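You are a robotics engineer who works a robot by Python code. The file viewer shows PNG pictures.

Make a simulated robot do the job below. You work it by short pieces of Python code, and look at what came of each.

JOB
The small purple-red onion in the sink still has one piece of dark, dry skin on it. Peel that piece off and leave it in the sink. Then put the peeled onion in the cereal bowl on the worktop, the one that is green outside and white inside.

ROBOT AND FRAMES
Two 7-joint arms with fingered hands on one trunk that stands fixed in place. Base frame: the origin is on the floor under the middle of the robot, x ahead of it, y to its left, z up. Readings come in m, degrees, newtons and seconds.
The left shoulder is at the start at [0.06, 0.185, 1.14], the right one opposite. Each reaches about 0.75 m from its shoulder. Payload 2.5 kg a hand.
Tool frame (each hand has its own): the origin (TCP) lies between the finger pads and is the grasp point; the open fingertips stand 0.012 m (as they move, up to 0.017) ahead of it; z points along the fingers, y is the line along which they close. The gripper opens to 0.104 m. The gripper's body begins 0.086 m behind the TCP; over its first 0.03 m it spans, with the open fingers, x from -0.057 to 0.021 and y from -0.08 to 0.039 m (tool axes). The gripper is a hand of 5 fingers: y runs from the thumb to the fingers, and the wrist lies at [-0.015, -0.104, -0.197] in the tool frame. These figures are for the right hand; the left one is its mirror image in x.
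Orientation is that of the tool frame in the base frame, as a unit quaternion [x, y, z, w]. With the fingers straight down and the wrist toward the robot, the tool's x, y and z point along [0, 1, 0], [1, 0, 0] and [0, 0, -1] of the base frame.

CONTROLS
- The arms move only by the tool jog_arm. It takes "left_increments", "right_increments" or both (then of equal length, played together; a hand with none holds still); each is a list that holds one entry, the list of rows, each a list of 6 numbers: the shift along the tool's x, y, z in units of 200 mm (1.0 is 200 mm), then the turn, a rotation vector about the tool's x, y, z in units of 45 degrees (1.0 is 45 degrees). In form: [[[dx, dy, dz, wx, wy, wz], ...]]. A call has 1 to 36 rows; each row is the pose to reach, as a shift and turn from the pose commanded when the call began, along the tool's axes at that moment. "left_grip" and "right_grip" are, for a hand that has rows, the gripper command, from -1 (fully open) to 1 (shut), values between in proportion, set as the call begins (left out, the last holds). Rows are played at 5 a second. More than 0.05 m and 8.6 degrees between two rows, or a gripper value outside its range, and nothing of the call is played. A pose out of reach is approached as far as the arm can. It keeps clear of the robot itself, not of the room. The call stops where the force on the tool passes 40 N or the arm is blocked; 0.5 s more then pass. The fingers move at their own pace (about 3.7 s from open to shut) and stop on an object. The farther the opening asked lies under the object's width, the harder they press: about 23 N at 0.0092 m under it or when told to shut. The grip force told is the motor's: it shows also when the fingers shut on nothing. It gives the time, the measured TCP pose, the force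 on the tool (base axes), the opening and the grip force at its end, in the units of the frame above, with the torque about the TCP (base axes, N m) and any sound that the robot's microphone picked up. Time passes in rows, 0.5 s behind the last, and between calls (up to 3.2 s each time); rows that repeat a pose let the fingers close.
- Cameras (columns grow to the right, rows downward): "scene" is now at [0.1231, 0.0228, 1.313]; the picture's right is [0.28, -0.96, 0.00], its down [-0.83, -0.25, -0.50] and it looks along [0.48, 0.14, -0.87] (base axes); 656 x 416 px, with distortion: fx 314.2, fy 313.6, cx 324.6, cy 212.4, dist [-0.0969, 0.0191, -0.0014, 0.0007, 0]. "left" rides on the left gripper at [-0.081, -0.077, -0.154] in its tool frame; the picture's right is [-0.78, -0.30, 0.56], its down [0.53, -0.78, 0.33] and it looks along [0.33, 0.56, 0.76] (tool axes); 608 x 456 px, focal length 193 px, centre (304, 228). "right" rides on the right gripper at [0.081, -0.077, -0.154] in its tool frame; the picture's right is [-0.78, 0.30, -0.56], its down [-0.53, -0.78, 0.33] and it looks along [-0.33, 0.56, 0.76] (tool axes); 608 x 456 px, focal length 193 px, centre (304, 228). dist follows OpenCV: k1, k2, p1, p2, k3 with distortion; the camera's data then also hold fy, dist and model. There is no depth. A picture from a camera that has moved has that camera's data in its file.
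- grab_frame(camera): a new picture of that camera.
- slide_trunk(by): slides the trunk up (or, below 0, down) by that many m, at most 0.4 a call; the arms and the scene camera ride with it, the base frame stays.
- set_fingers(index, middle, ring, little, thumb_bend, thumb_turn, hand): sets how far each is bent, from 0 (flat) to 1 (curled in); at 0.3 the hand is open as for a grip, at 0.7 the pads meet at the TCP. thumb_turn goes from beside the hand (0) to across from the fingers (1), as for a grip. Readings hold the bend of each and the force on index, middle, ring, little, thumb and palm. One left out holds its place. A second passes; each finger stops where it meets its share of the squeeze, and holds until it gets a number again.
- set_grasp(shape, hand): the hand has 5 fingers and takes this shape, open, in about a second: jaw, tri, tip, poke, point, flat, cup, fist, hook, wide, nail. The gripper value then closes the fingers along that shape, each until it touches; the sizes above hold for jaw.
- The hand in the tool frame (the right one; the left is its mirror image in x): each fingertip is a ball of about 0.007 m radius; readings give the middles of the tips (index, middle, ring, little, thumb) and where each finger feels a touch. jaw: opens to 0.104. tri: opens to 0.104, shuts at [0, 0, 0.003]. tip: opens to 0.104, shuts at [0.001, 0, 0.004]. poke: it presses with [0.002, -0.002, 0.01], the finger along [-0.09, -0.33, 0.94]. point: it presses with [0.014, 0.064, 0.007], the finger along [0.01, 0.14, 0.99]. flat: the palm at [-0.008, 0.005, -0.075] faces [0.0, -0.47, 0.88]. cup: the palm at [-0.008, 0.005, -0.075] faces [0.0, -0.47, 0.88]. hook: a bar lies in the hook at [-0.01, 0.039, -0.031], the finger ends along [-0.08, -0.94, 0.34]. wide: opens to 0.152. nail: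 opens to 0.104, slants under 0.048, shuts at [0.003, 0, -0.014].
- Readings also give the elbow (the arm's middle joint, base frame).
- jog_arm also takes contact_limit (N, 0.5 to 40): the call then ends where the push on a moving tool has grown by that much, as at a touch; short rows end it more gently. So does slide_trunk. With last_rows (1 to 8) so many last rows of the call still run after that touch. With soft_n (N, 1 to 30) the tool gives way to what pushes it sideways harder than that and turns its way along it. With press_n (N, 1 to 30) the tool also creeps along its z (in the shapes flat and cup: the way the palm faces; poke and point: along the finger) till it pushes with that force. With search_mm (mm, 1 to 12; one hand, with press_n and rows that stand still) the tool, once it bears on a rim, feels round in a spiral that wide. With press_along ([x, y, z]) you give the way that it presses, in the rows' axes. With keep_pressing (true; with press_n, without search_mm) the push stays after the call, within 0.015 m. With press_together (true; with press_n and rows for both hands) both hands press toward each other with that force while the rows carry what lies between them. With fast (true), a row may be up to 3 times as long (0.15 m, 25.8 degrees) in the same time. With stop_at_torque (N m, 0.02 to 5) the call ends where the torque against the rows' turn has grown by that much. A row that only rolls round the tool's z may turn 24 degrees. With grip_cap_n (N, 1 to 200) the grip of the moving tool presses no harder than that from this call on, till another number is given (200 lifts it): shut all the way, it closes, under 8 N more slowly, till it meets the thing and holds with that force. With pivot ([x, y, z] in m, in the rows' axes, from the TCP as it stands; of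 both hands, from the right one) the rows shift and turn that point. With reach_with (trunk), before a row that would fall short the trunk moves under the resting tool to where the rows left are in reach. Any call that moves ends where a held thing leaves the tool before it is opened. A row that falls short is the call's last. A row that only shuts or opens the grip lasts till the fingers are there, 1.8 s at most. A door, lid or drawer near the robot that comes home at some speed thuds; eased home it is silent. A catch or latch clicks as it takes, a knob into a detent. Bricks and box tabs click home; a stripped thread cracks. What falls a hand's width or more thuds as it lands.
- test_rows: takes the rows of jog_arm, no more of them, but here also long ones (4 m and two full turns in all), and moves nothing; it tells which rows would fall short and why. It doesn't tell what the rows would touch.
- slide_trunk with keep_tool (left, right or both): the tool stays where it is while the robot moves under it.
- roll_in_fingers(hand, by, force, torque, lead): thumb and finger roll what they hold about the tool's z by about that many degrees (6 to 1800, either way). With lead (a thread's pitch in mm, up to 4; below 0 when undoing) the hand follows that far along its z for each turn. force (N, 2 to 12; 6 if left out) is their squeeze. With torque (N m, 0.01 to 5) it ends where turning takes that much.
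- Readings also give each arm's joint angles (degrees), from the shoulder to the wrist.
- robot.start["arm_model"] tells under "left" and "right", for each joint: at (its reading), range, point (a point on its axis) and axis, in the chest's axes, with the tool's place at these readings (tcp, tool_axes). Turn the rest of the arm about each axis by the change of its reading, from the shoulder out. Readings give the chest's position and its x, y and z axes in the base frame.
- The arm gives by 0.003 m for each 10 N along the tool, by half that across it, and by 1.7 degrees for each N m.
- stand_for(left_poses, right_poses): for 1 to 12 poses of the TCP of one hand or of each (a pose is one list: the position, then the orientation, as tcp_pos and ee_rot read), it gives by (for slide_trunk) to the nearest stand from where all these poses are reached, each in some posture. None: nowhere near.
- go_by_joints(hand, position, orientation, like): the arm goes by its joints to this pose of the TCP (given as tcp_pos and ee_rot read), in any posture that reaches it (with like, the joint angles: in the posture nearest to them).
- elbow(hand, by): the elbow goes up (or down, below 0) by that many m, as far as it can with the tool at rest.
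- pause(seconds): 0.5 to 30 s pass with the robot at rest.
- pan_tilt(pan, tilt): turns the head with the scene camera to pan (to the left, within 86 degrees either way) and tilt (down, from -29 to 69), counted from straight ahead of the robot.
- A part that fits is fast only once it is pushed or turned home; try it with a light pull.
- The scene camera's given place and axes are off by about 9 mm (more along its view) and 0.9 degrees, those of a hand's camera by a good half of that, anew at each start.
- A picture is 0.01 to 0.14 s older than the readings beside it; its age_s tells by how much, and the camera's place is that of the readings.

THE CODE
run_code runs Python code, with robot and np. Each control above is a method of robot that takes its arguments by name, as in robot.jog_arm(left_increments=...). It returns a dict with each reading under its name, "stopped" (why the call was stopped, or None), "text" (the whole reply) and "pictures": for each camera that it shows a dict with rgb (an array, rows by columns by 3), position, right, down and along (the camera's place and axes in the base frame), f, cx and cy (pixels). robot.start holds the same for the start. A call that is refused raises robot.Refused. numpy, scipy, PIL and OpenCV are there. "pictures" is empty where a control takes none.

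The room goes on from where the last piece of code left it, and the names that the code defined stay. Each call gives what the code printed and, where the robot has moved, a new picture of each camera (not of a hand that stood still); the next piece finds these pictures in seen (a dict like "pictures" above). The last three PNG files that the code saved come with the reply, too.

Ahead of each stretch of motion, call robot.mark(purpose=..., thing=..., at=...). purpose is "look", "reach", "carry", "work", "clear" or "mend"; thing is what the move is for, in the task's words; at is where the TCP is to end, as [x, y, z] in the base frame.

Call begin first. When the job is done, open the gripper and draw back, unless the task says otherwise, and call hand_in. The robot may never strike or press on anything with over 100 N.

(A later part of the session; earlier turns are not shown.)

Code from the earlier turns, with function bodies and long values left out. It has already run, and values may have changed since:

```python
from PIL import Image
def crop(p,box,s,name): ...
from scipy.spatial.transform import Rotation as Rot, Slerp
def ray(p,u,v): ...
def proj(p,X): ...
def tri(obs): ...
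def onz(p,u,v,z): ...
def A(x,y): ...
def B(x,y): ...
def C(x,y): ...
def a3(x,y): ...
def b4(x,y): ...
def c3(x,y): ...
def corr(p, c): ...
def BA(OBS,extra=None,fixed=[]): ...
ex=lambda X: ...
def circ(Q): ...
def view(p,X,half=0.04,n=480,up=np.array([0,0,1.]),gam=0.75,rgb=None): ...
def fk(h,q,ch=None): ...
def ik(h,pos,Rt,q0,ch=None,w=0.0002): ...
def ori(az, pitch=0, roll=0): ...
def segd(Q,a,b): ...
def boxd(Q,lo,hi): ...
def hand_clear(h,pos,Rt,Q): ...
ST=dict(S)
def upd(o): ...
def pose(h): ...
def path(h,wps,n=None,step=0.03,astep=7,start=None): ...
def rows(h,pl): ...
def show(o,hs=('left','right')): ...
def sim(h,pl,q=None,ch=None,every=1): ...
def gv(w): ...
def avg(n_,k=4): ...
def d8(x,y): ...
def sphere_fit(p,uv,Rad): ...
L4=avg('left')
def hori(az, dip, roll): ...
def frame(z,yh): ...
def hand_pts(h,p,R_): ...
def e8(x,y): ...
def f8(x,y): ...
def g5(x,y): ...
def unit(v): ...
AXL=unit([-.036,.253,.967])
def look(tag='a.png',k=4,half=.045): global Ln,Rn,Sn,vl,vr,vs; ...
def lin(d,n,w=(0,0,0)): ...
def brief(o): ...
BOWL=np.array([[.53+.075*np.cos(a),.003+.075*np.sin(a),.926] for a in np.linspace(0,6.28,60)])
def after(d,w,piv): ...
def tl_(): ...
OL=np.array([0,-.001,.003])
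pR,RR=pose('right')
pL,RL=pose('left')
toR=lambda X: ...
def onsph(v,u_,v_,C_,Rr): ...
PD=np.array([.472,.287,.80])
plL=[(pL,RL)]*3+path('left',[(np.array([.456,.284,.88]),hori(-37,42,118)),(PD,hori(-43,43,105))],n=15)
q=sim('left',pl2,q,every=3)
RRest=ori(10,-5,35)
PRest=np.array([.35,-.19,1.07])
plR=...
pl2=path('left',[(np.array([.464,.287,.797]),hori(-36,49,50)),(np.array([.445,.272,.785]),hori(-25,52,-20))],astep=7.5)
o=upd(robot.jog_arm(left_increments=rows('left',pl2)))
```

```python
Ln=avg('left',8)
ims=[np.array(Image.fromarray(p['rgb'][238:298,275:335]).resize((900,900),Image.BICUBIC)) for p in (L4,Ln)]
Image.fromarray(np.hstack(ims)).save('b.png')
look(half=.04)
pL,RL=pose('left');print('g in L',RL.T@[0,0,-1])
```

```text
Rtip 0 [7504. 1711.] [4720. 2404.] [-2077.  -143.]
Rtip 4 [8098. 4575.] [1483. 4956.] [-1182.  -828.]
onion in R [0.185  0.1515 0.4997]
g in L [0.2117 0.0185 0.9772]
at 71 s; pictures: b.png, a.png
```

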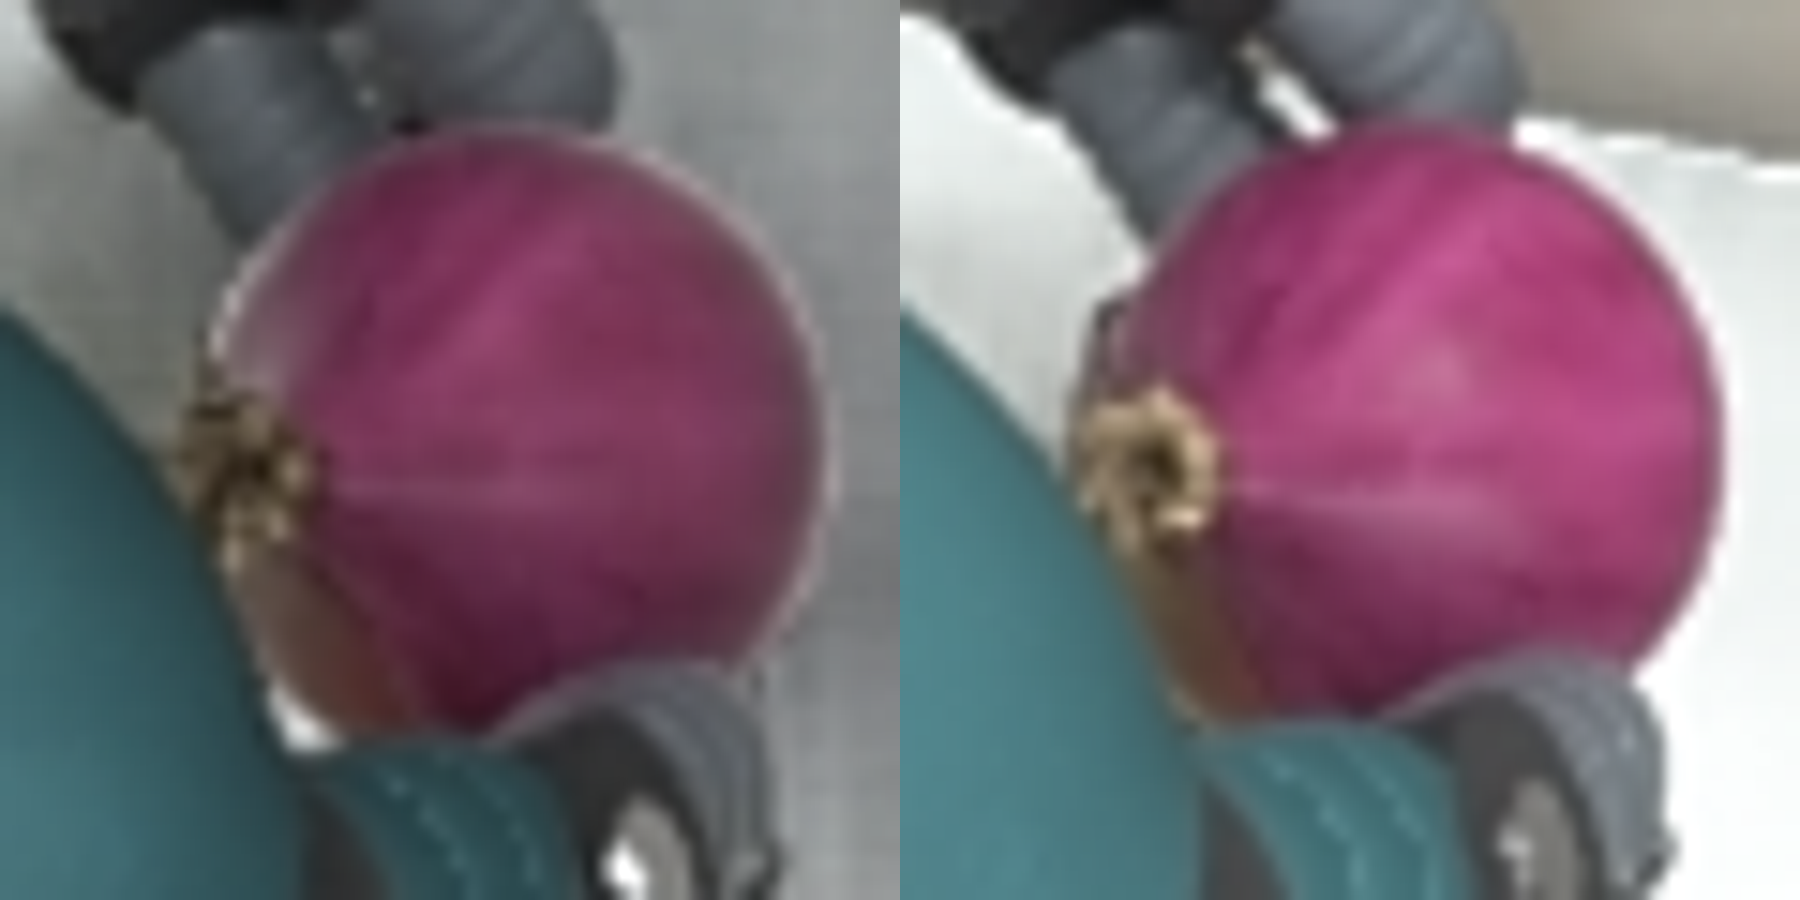

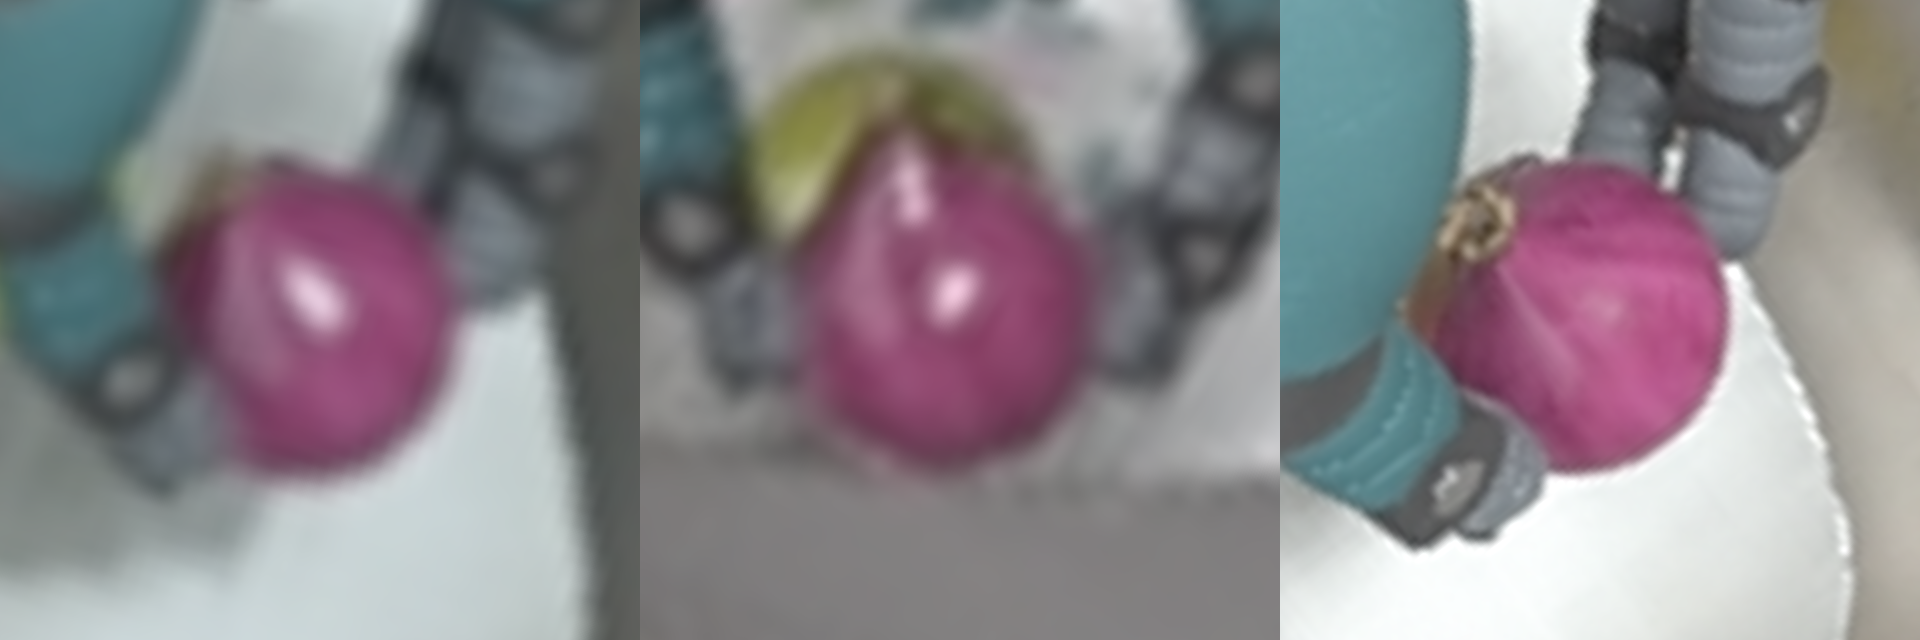

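```python
La=Ln
Lb=avg('left',8)
d=np.abs(La['rgb'].astype(int)-Lb['rgb'].astype(int))[238:298,275:335].max(2);print(d.max(),np.unravel_index(d.argmax(),d.shape))
RT=hori(-35,40,-80);PT=np.array([.462,.272,.805]);print(RT.T@[0,0,-1])
pl3=path('left',[(PT,RT)],astep=7.5);sim('left',pl3,every=2)
print(robot.test_rows(left_increments=rows('left',pl3))['text'])
print([np.round(PT+RT@np.array(v),3) for v in([.055,.008,-.04],[.045,-.007,-.052],[.058,.04,-.08],[.035,.03,-.03])])
```

```text
14 (np.int64(9), np.int64(50))
[0.7545 0.2826 0.5923]
0 [0.4471 0.2715 0.7861] [ 24.  67. -42.  97.  71. -39.  18.] 0.0 rim {} tap {} [0.1203 0.4259 1.0378]
2 [0.451  0.2717 0.7911] [ 21.  67. -39.  93.  81. -37.  20.] 0.0 rim {} tap {} [0.1165 0.4264 1.0369]
4 [0.455  0.2718 0.7961] [ 18.  67. -36.  90.  91. -35.  22.] 0.0 rim {} tap {} [0.1118 0.4263 1.0341]
6 [0.4589 0.2719 0.8011] [ 15.  66. -33.  88. 100. -33.  25.] 0.0 rim {} tap {} [0.1062 0.4255 1.0298]
8 [0.462 0.272 0.805] [ 12.  66. -31.  87. 106. -31.  28.] 0.0 rim {} tap {'cam': 0.036} [0.1012 0.4245 1.0257]
every row is in reach
left fingertips at the last pose, as now bent (base frame): [[0.483, 0.272, 0.803], [0.477, 0.281, 0.79], [0.44, 0.337, 0.827], [0.433, 0.346, 0.82], [0.439, 0.262, 0.811]]
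[array([0.442, 0.334, 0.785]), array([0.431, 0.334, 0.804]), array([0.466, 0.378, 0.797]), array([0.471, 0.323, 0.788])]
at 77 s; pictures: scene
```

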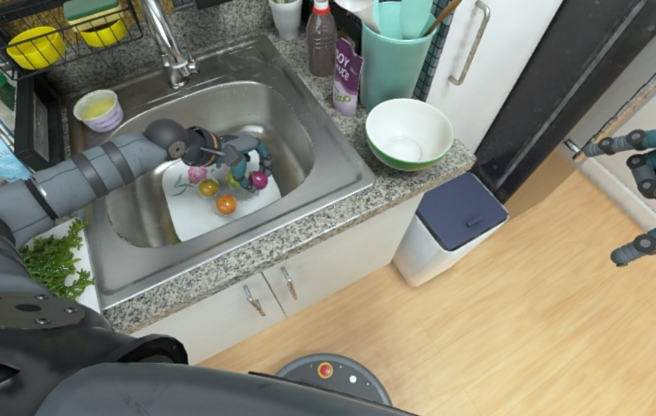

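```python
PT=np.array([.46,.27,.81])
robot.mark(purpose='work',thing='the loosened skin: tip it off the onion into the sink',at=PT.tolist())
pl3=path('left',[(PT,RT)],astep=7.5)
o=upd(robot.jog_arm(left_increments=rows('left',pl3)));show(o,['left'])
look(half=.07,k=2)
```

```text
stopped None t 80.0
  left tcp_pos [0.458, 0.2706, 0.8095]
  left ee_rot [0.459, 0.765, -0.354, 0.28]
  left contact_force [0.2, -0.1, -0.3]
  left torque [0.0, -0.03, -0.03]
  left grip_width 0.0289
  left grasp_force 17.4
  left bend [0.6, 0.59, 1.0, 1.0, 0.56, 1.0]
  left finger forces [9.1, 8.3, 0.0, 0.0, 16.4, 0.0]
  left fingertips [[-0.008, 0.0203, 0.0034], [0.0088, 0.0214, 0.0043], [0.0242, -0.0039, -0.0662], [0.0376, -0.0069, -0.0707], [-0.0005, -0.025, 0.003]]
  left joint angles [11.0, 67.8, -31.6, 89.4, 105.5, -29.5, 29.8]
  left elbow [0.096, 0.4296, 1.0319]
left_touch [[-0.0061, 0.0163, 0.0034], [0.007, 0.0185, 0.0034], None, None, [0.0015, -0.0204, 0.0033]]
left joints allow a turn about the tool's z of [70.0, -120.0]
Rtip 0 [4252. 1111.] [3018. 1545.] [ 5277. -4215.]
Rtip 4 [4684. 2723.] [1242. 3065.] [ 7584. -4498.]
onion in R [0.195  0.1654 0.476 ]
at 83 s; pictures: scene, left, a.png
```

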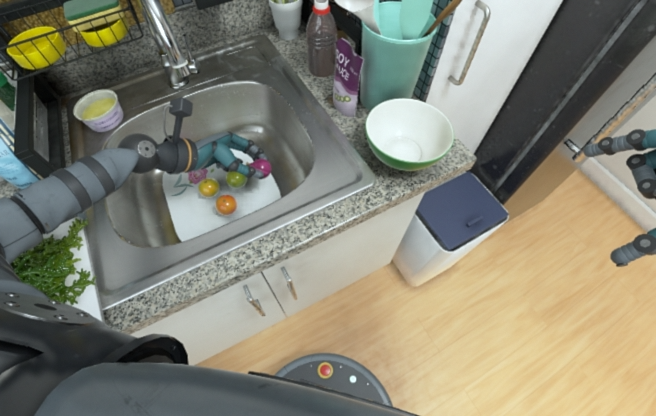

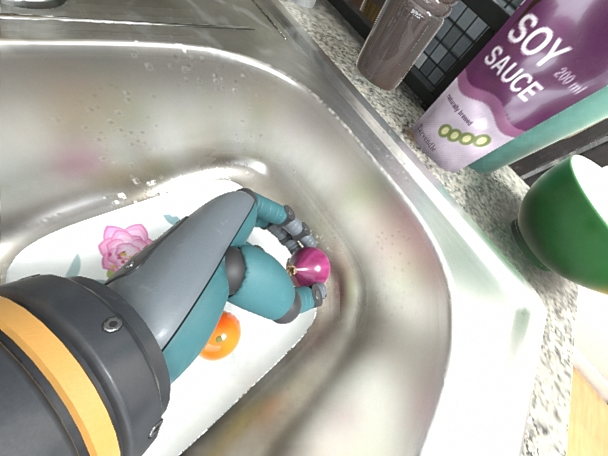

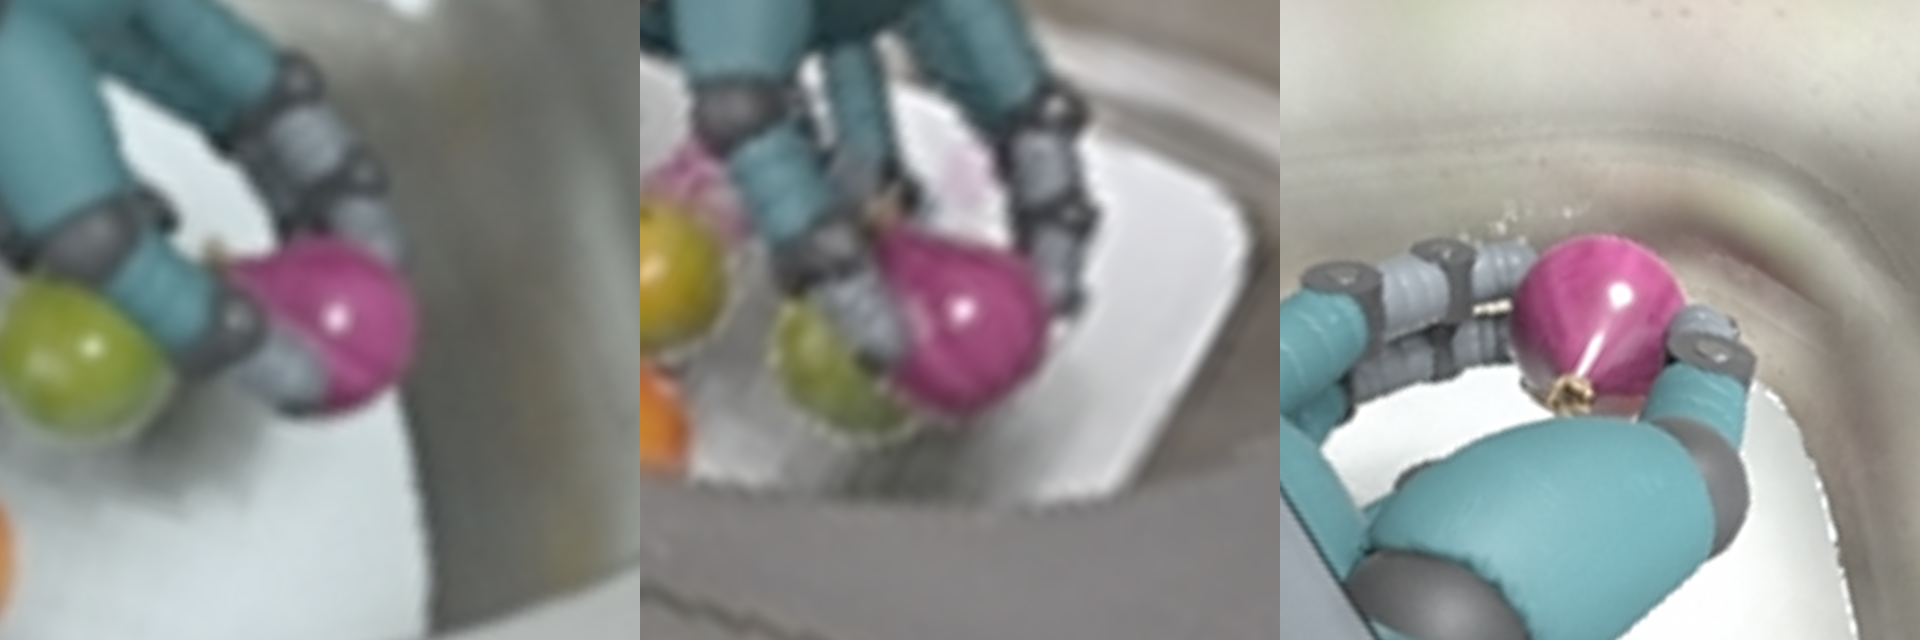

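```python
robot.mark(purpose='work',thing='the loosened skin: free its edge from under the middle finger',at=ST['left_tcp_pos'])
o=upd(robot.set_fingers(hand='left',index=0.66,thumb_bend=0.62,middle=0.48));show(o,['left'])
look(half=.07,k=2)
```

```text
stopped None t 84.8
  left tcp_pos [0.458, 0.2707, 0.8094]
  left ee_rot [0.461, 0.765, -0.352, 0.279]
  left contact_force [-0.3, -0.9, -0.6]
  left torque [0.01, 0.02, 0.01]
  left grip_width 0.0327
  left grasp_force 4.7
  left bend [0.56, 0.48, 1.0, 1.0, 0.63, 1.0]
  left finger forces [4.9, 0.0, 0.0, 0.0, 5.1, 0.1]
  left fingertips [[-0.0046, 0.0243, 0.0055], [0.0079, 0.0355, 0.0037], [0.0242, -0.0039, -0.0662], [0.0376, -0.0069, -0.0707], [0.0022, -0.0232, 0.0054]]
  left joint angles [11.0, 67.8, -31.7, 89.4, 105.4, -29.6, 29.8]
  left elbow [0.096, 0.4296, 1.0319]
left_mean force [-0.18, 0.16, -0.46]
left_touch [[-0.0029, 0.0195, 0.0051], None, None, None, [0.0023, -0.0185, 0.006]]
right_mean force [-0.03, -0.01, 0.19]
Rtip 0 [4254. 1111.] [3019. 1543.] [ 5300. -4238.]
Rtip 4 [4685. 2723.] [1244. 3062.] [ 7625. -4525.]
onion in R [0.195  0.1654 0.4762]
at 88 s; pictures: scene, left, a.png
```

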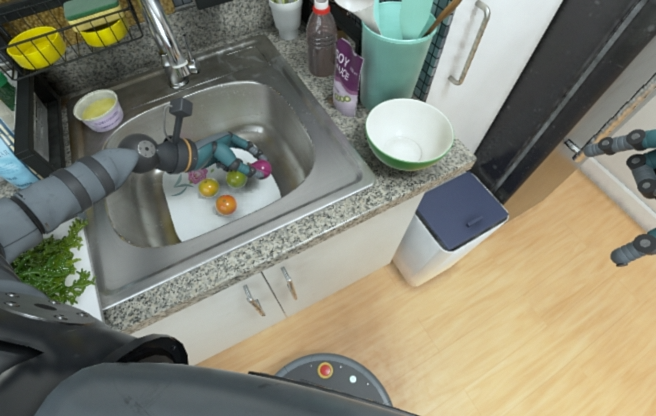

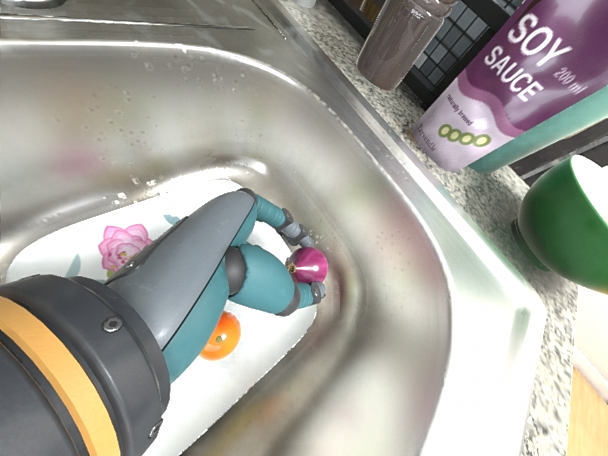

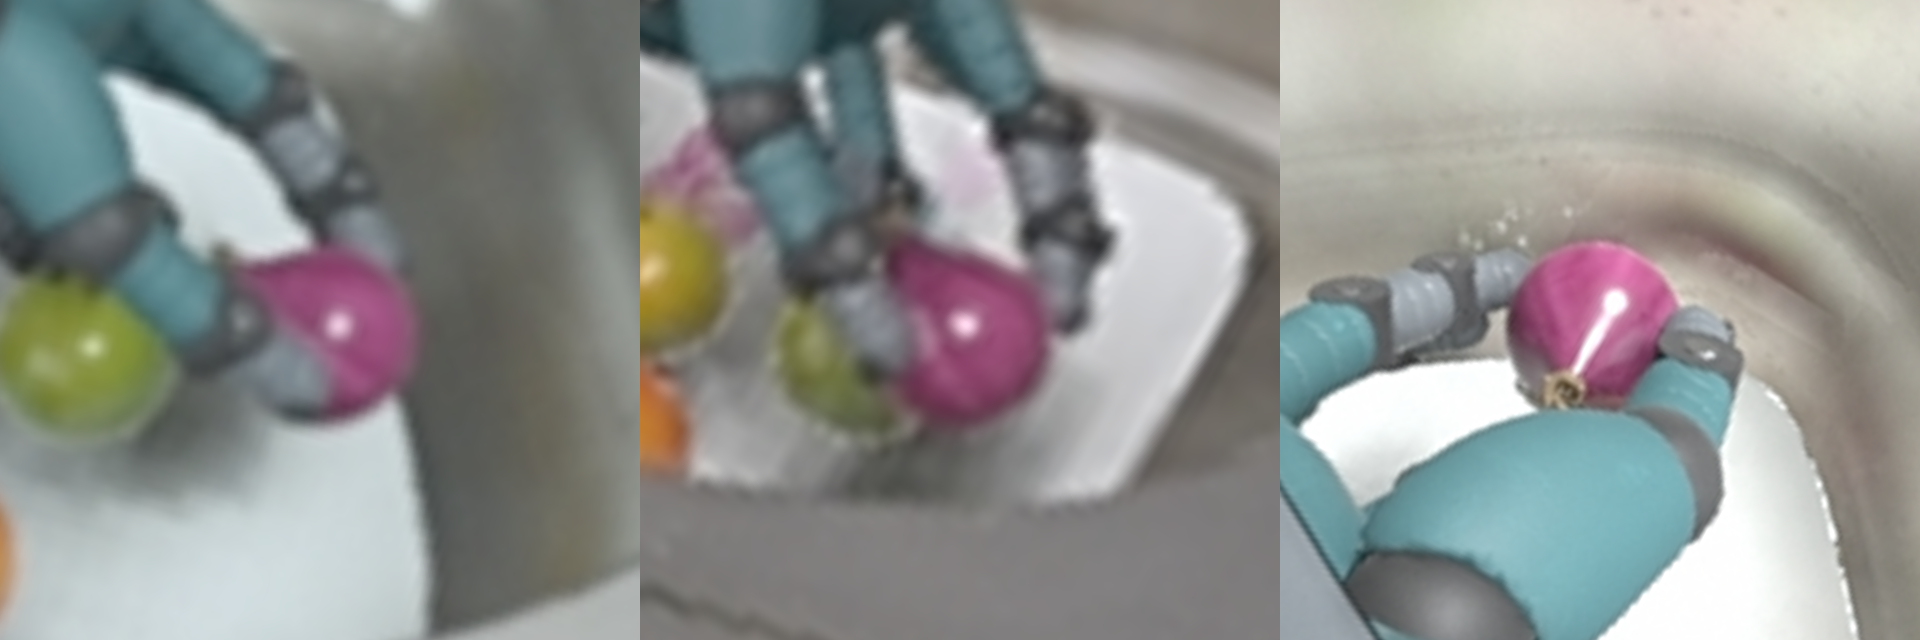

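```python
robot.mark(purpose='work',thing='the loosened skin: brush it off the onion with the ring finger',at=ST['left_tcp_pos'])
o=upd(robot.set_fingers(hand='left',index=0.70,thumb_bend=0.70,middle=0.70));show(o,['left'])
```

```text
stopped None t 89.8
  left tcp_pos [0.458, 0.2707, 0.8094]
  left ee_rot [0.461, 0.765, -0.352, 0.279]
  left contact_force [0.0, 0.4, 0.4]
  left torque [0.04, 0.01, 0.0]
  left grip_width 0.0321
  left grasp_force 8.3
  left bend [0.54, 0.53, 1.0, 1.0, 0.66, 1.0]
  left finger forces [6.4, 1.9, 0.0, 0.0, 8.3, 0.0]
  left fingertips [[-0.0073, 0.0256, 0.006], [0.0133, 0.026, 0.0086], [0.0242, -0.0039, -0.0662], [0.0376, -0.0069, -0.0707], [0.0008, -0.0214, 0.0051]]
  left joint angles [11.0, 67.8, -31.7, 89.4, 105.4, -29.6, 29.8]
  left elbow [0.096, 0.4296, 1.0319]
left_mean force [-0.15, 0.06, -0.3]
left_touch [[-0.0052, 0.0207, 0.0056], [0.0109, 0.0212, 0.0068], None, None, [0.0011, -0.0164, 0.0048]]
right_mean force [-0.2, -0.02, -0.04]
at 90 s; pictures: scene
```

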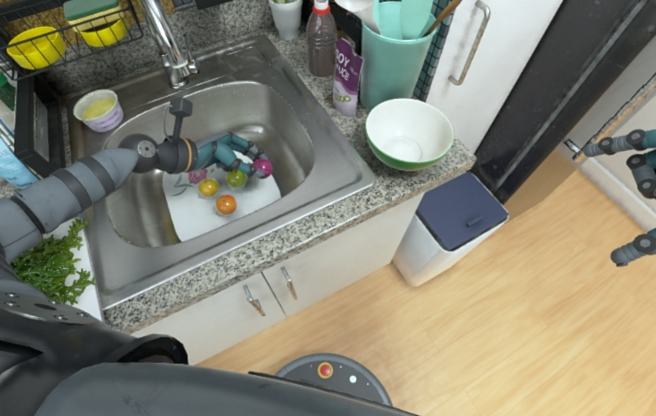

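```python
o=upd(robot.set_fingers(hand='left',ring=0.62));show(o,['left'])
look(half=.07,k=1)
```

```text
stopped None t 93.1
  left tcp_pos [0.458, 0.2707, 0.8094]
  left ee_rot [0.461, 0.765, -0.352, 0.279]
  left contact_force [0.5, 0.2, 0.1]
  left torque [-0.04, -0.01, 0.02]
  left grip_width 0.0321
  left grasp_force 8.0
  left bend [0.54, 0.53, 0.93, 1.0, 0.65, 1.0]
  left finger forces [6.4, 2.0, 0.1, 0.1, 8.3, 0.0]
  left fingertips [[-0.0073, 0.0256, 0.006], [0.0116, 0.0255, 0.0081], [0.0264, -0.0068, -0.0513], [0.0376, -0.0069, -0.0707], [-0.0005, -0.0214, 0.0051]]
  left joint angles [11.0, 67.8, -31.7, 89.4, 105.4, -29.6, 29.8]
  left elbow [0.096, 0.4296, 1.0319]
left_mean force [-0.11, -0.08, -0.58]
left_touch [[-0.0054, 0.0207, 0.0047], [0.0101, 0.0204, 0.0069], None, None, [0.0013, -0.016, 0.0048]]
right_mean force [0.2, -0.05, 0.1]
Rtip 0 [4254. 1111.] [3020. 1544.] [ 5300. -4238.]
Rtip 4 [4685. 2723.] [1245. 3064.] [ 7625. -4525.]
onion in R [0.195  0.1654 0.4762]
at 95 s; pictures: scene, a.png
```

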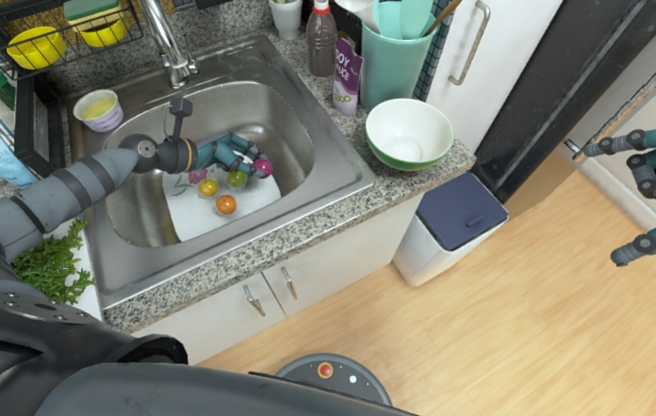

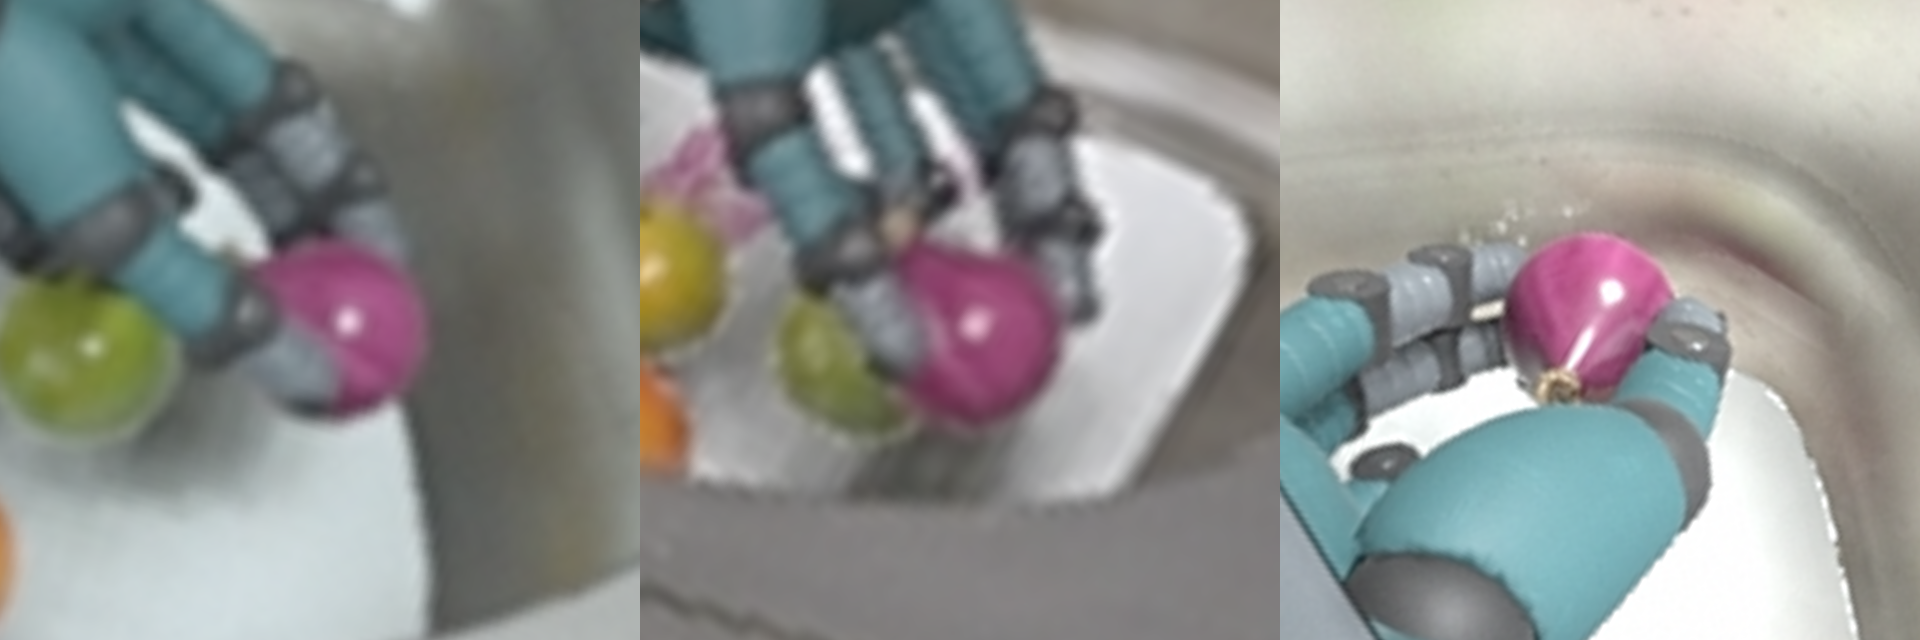

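```python
o=robot.grab_frame(camera='left');print({k:v for k,v in o.items() if k.startswith('left') or k in('time','heard')})
```

```text
{}
at 97 s; pictures: none, as the robot has not moved
```

```python
o=upd(robot.pause(seconds=0.5));show(o,['left'])
look(half=.07,k=1)
```

```text
stopped None t 99.3
  left tcp_pos [0.458, 0.2707, 0.8094]
  left ee_rot [0.461, 0.765, -0.352, 0.279]
  left contact_force [0.2, 0.2, -0.8]
  left torque [0.01, 0.03, 0.01]
  left grip_width 0.0321
  left grasp_force 7.7
  left bend [0.54, 0.53, 0.91, 1.0, 0.65, 1.0]
  left finger forces [6.4, 2.0, 0.0, 0.1, 8.4, 0.0]
  left fingertips [[-0.0073, 0.0256, 0.006], [0.0116, 0.0255, 0.0081], [0.0256, -0.0063, -0.0496], [0.0376, -0.0069, -0.0707], [-0.0005, -0.0214, 0.0051]]
  left joint angles [11.0, 67.8, -31.7, 89.4, 105.4, -29.6, 29.8]
  left elbow [0.096, 0.4296, 1.0319]
left_mean force [0.12, 0.01, -0.42]
left_touch [[-0.0048, 0.0211, 0.0054], [0.0103, 0.0211, 0.0065], None, None, [0.0008, -0.0167, 0.0049]]
right_mean force [-0.33, -0.27, 0.13]
Rtip 0 [4254. 1111.] [3019. 1543.] [ 5300. -4238.]
Rtip 4 [4685. 2723.] [1244. 3062.] [ 7625. -4525.]
onion in R [0.195  0.1654 0.4762]
at 101 s; pictures: scene, a.png
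```

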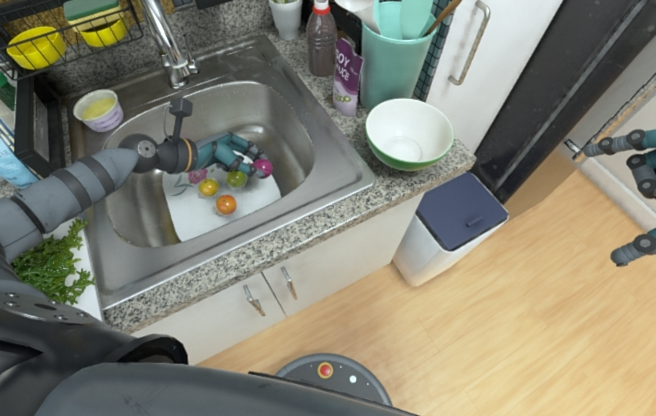

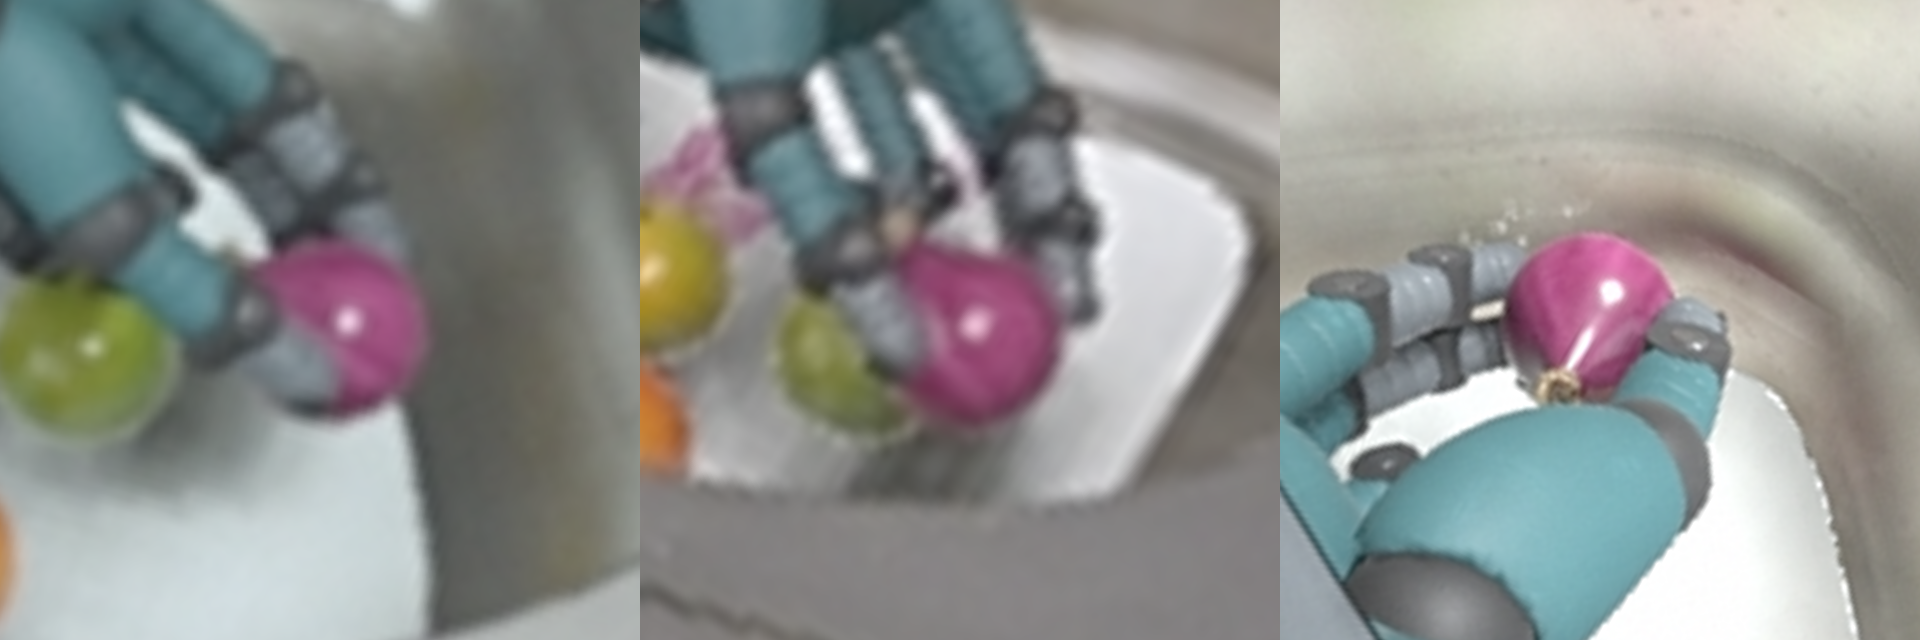

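```python
def fb(o):print(o['stopped'],o.get('heard'),o['left_bend'],o['left_finger forces'],o['left_fingertips'][2],o.get('left_touch'))
for i in range(3):
    b0=ST['left_bend'][2]
    o=upd(robot.set_fingers(hand='left',ring=0.62));fb(o)
    if o['stopped'] or o['left_bend'][2]<.65 or o['left_finger forces'][2]>1.5 or b0-o['left_bend'][2]<.02:break
look(half=.07,k=1)
```

```text
None None [0.54, 0.53, 0.83, 1.0, 0.65, 1.0] [6.4, 2.0, 0.1, 0.0, 8.4, 0.0] [0.026, -0.001, -0.0352] [[-0.0053, 0.021, 0.0052], [0.0102, 0.0208, 0.0064], None, None, [0.0012, -0.0158, 0.0053]]
None None [0.54, 0.53, 0.78, 1.0, 0.65, 1.0] [6.4, 2.0, 0.0, 0.0, 8.3, 0.1] [0.026, 0.0016, -0.0256] [[-0.0048, 0.0212, 0.0051], [0.0093, 0.021, 0.0067], None, None, [0.0012, -0.0157, 0.005]]
None None [0.54, 0.53, 0.75, 1.0, 0.65, 1.0] [6.4, 2.0, 0.0, 0.0, 8.3, 0.0] [0.0268, 0.0039, -0.0166] [[-0.0054, 0.0212, 0.0047], [0.0094, 0.0208, 0.0077], None, None, [0.0013, -0.0158, 0.005]]
Rtip 0 [4254. 1111.] [3019. 1543.] [ 5300. -4238.]
Rtip 4 [4685. 2723.] [1244. 3062.] [ 7625. -4525.]
onion in R [0.195  0.1654 0.4762]
at 108 s; pictures: scene, a.png
```

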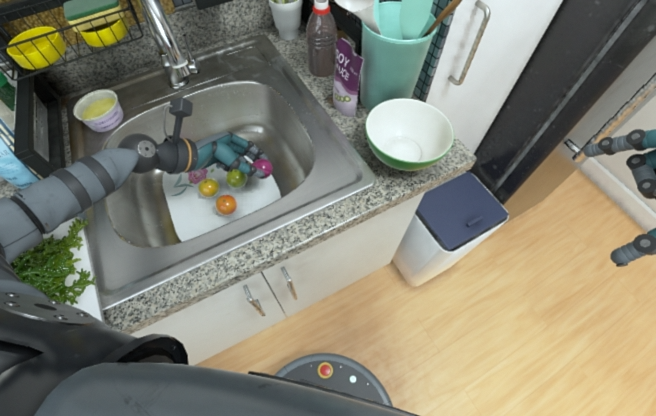

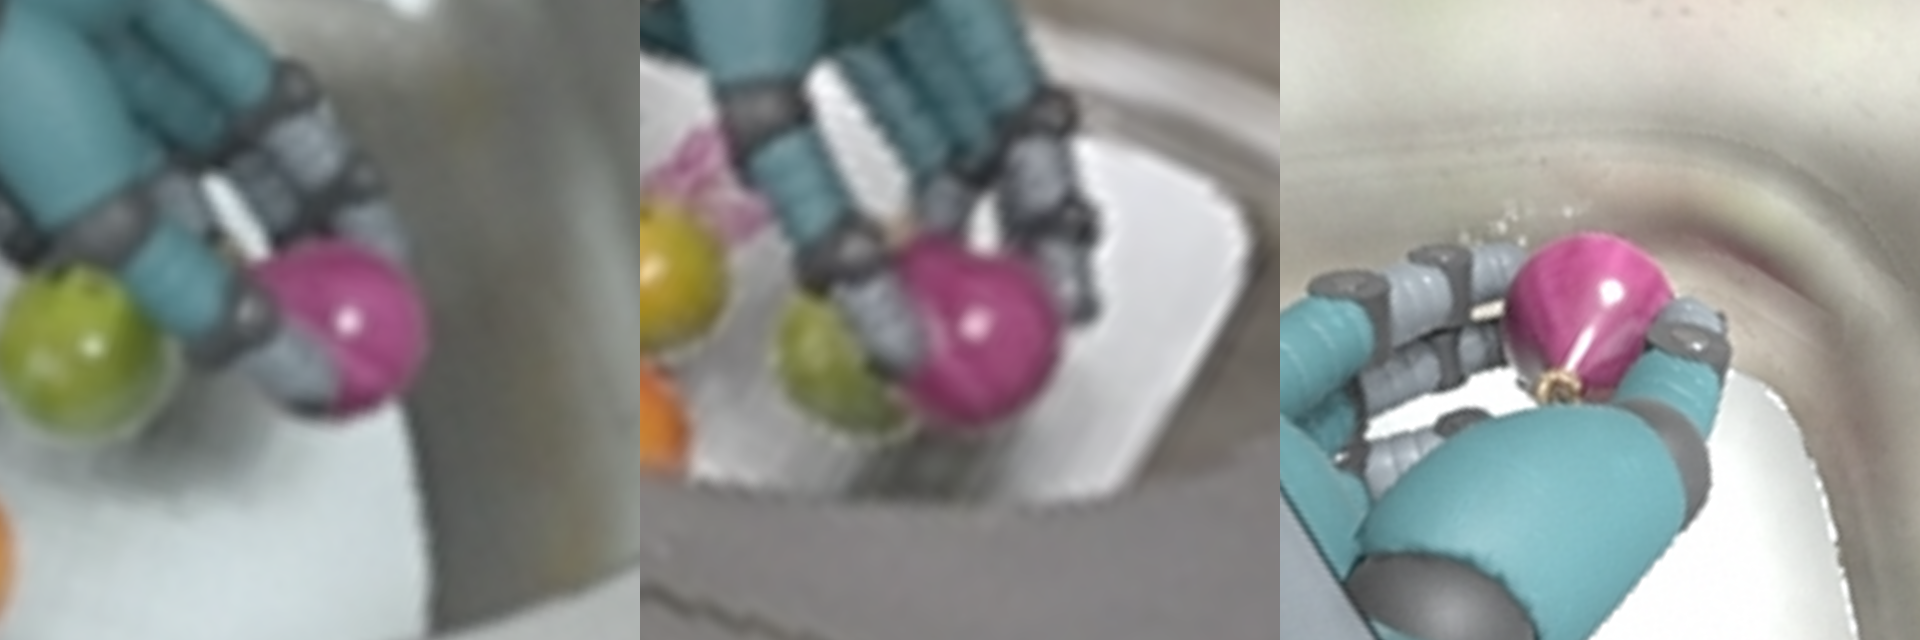

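```python
o=upd(robot.set_fingers(hand='left',ring=0.45));fb(o)
look(half=.07,k=1)
```

```text
None None [0.54, 0.53, 0.59, 1.0, 0.65, 1.0] [6.4, 2.0, 0.0, 0.0, 8.2, 0.1] [0.0265, 0.0253, -0.0067] [[-0.0049, 0.0204, 0.005], [0.0094, 0.0215, 0.0066], None, None, [0.0009, -0.0162, 0.0046]]
Rtip 0 [4254. 1111.] [3019. 1543.] [ 5300. -4238.]
Rtip 4 [4685. 2723.] [1244. 3062.] [ 7625. -4525.]
onion in R [0.195  0.1654 0.4762]
at 113 s; pictures: scene, a.png
```

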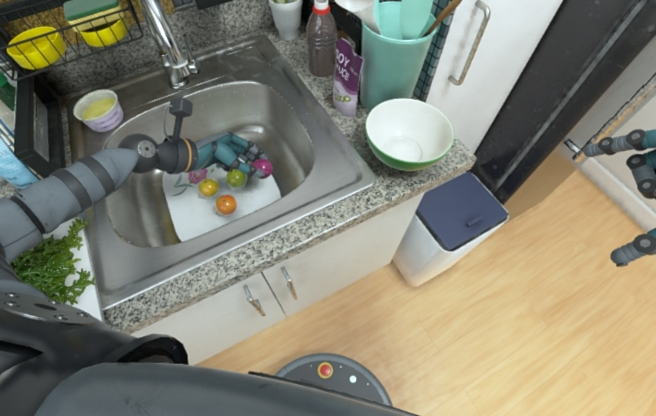

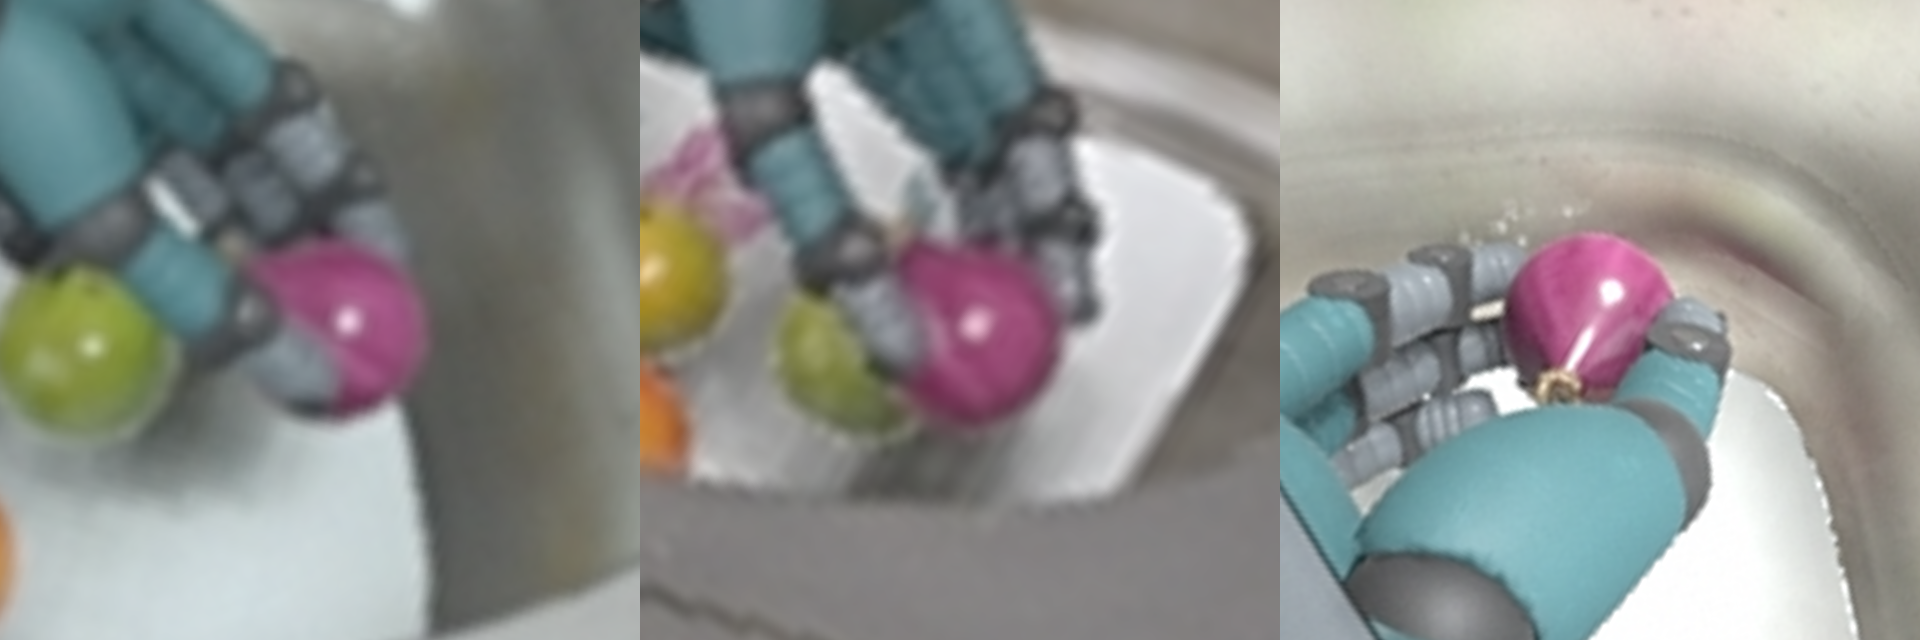

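```python
def pinchframe(RL_,tl,sw):
    ax=RL_@AXL;nn=unit(RL_[:,0]-ax*(ax@RL_[:,0]));bb=np.cross(ax,nn)
    n2=np.cos(np.radians(sw))*nn+np.sin(np.radians(sw))*bb
    return frame(-(np.cos(np.radians(tl))*n2+np.sin(np.radians(tl))*ax),ax),ax,n2
qr=np.array([81.1, 2.3, -93.0, 78.9, -109.3, 37.6, -61.7]);ql=np.array([24.4, 98.3, -48.2, 130.3, 63.6, -20.0, -119.3])
for a in((-30,42,140,.432,.272,.93),(-38,36,140,.435,.265,.935),(-42,32,135,.44,.262,.935),(-45,30,135,.44,.262,.93)):
    R_=hori(*a[:3]);p=np.array(a[3:]);print(a,'cam z',(p+R_@[-.081,-.077,-.154]))
    sim('left',[(p,R_)],ql)
    RK,ax,n2=pinchframe(R_,24,-10)
    T=p+R_@OL+n2*.008-ax*.034-RK@[0,-.035,.003]
    sim('right',[(T,RK),(T+n2*.03+ax*.025,RK)],qr)
    print('   bowl',min(hand_clear('right',T+n2*.03+ax*.025,RK,BOWL).values()))
```

```text
(-30, 42, 140, 0.432, 0.272, 0.93) cam z [0.2996 0.3965 0.9864]
0 [0.432 0.272 0.93 ] [  24.   98.  -48.  129.   66.  -20. -122.] 0.0 rim {'fing': 0.028} tap {} [0.0625 0.4522 1.1661]
0 [0.4341 0.2751 0.9286] [ 73.  -7. -83.  59. -91.  44. -93.] 0.0 rim {'fing': 0.019} tap {} [ 0.3144 -0.1331  1.0668]
1 [0.4593 0.2462 0.9359] [ 74.  -4. -80.  58. -87.  47. -99.] 0.0 rim {'fing': 0.012} tap {} [ 0.3178 -0.1489  1.0687]
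   bowl 0.03612739051909117
(-38, 36, 140, 0.435, 0.265, 0.935) cam z [0.3173 0.4097 0.9726]
0 [0.435 0.265 0.935] [  48.   97.  -73.  124.  106.  -14. -170.] 0.0 rim {'fing': 0.03} tap {} [0.0533 0.453  1.1535]
0 [0.4376 0.2677 0.9336] [  81.   -4.  -93.   71. -106.   40.  -65.] 0.0 rim {'fing': 0.028} tap {} [ 0.3236 -0.1476  1.096 ]
1 [0.4578 0.2361 0.9447] [  82.    1.  -91.   73. -101.   41.  -71.] 0.0 rim {'fing': 0.021} tap {} [ 0.3269 -0.1735  1.1   ]
   bowl 0.026697227738571073
(-42, 32, 135, 0.44, 0.262, 0.935) cam z [0.3252 0.4122 0.957 ]
0 [0.44  0.262 0.935] [ 126.  100. -145.  122.  104.  -24. -170.] 0.003 rim {'fing': 0.03} tap {} [0.0387 0.4503 1.1043]
0 [0.4427 0.2645 0.9334] [  84.   -7.  -93.   69. -105.   45.  -64.] 0.0 rim {'fing': 0.031} tap {} [ 0.3235 -0.1354  1.1096]
1 [0.4621 0.2338 0.9477] [  85.   -1.  -91.   71. -101.   47.  -70.] 0.0 rim {'fing': 0.024} tap {} [ 0.3278 -0.1612  1.1155]
   bowl 0.03713874326405486
(-45, 30, 135, 0.44, 0.262, 0.93) cam z [0.3328 0.4184 0.9455]
0 [0.44  0.262 0.93 ] [ -22.  110.  -20.  116.   43.   21. -100.] 0.0 rim {'fing': 0.027} tap {} [0.1081 0.4394 1.2111]
0 [0.4428 0.2643 0.9284] [  85.   -7.  -95.   71. -111.   47.  -56.] 0.0 rim {'fing': 0.028} tap {} [ 0.3232 -0.1326  1.1127]
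1 [0.4603 0.233  0.9439] [  86.   -1.  -94.   74. -107.   47.  -61.] 0.0 rim {'fing': 0.022} tap {} [ 0.3282 -0.1608  1.1205]
   bowl 0.037945020299273456
at 113 s; pictures: none, as the robot has not moved
```

```python
RP=hori(-33,41,133);PP=np.array([.432,.268,.938])
robot.mark(purpose='mend',thing='the onion: bring it back to the right hand, as the skin still holds at one end',at=PP.tolist())
pl=path('left',[(np.array([.43,.275,.785]),hori(-22,55,-10))],astep=7.5)
o=upd(robot.jog_arm(left_increments=rows('left',pl)));fb(o)
o=upd(robot.jog_arm(left_increments=[[[0]*6]*3],left_grip=1,grip_cap_n=20));show(o,['left'])
look(half=.05,k=1)
```

```text
None None [0.54, 0.53, 0.56, 1.0, 0.65, 1.0] [6.4, 2.0, 0.0, 0.1, 8.5, 0.1] [0.0267, 0.0274, -0.0043] [[-0.0056, 0.021, 0.0052], [0.0099, 0.0211, 0.0071], None, None, [0.0011, -0.0156, 0.0047]]
stopped None t 117.5
  left tcp_pos [0.4314, 0.2742, 0.7865]
  left ee_rot [0.784, 0.618, -0.057, 0.016]
  left contact_force [0.1, 0.2, -0.1]
  left torque [-0.02, 0.01, -0.01]
  left grip_width 0.0147
  left grasp_force 16.7
  left bend [0.58, 0.57, 0.97, 1.0, 0.64, 1.0]
  left finger forces [11.3, 11.4, 0.0, 0.1, 21.7, 0.0]
  left fingertips [[-0.0099, 0.0211, 0.0064], [0.009, 0.0217, 0.006], [0.0249, -0.0066, -0.0585], [0.0359, -0.0077, -0.0683], [0.0001, -0.0238, 0.0051]]
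  left joint angles [24.5, 69.5, -44.3, 103.8, 62.3, -43.0, 19.1]
  left elbow [0.115, 0.4353, 1.049]
left_mean force [0.02, -0.07, -0.09]
left_touch [[-0.0082, 0.0171, 0.0057], [0.007, 0.0177, 0.0064], None, None, [0.0, -0.0194, 0.005]]
right_mean force [-0.1, 0.3, 0.08]
left joints allow a turn about the tool's z of [120.0, -170.0]
Rtip 0 [6178. 1532.] [4067. 2062.] [-916. -147.]
Rtip 4 [6587. 3845.] [1406. 4028.] [-244. -595.]
onion in R [0.1913 0.1377 0.5005]
at 119 s; pictures: scene, left, a.png
```

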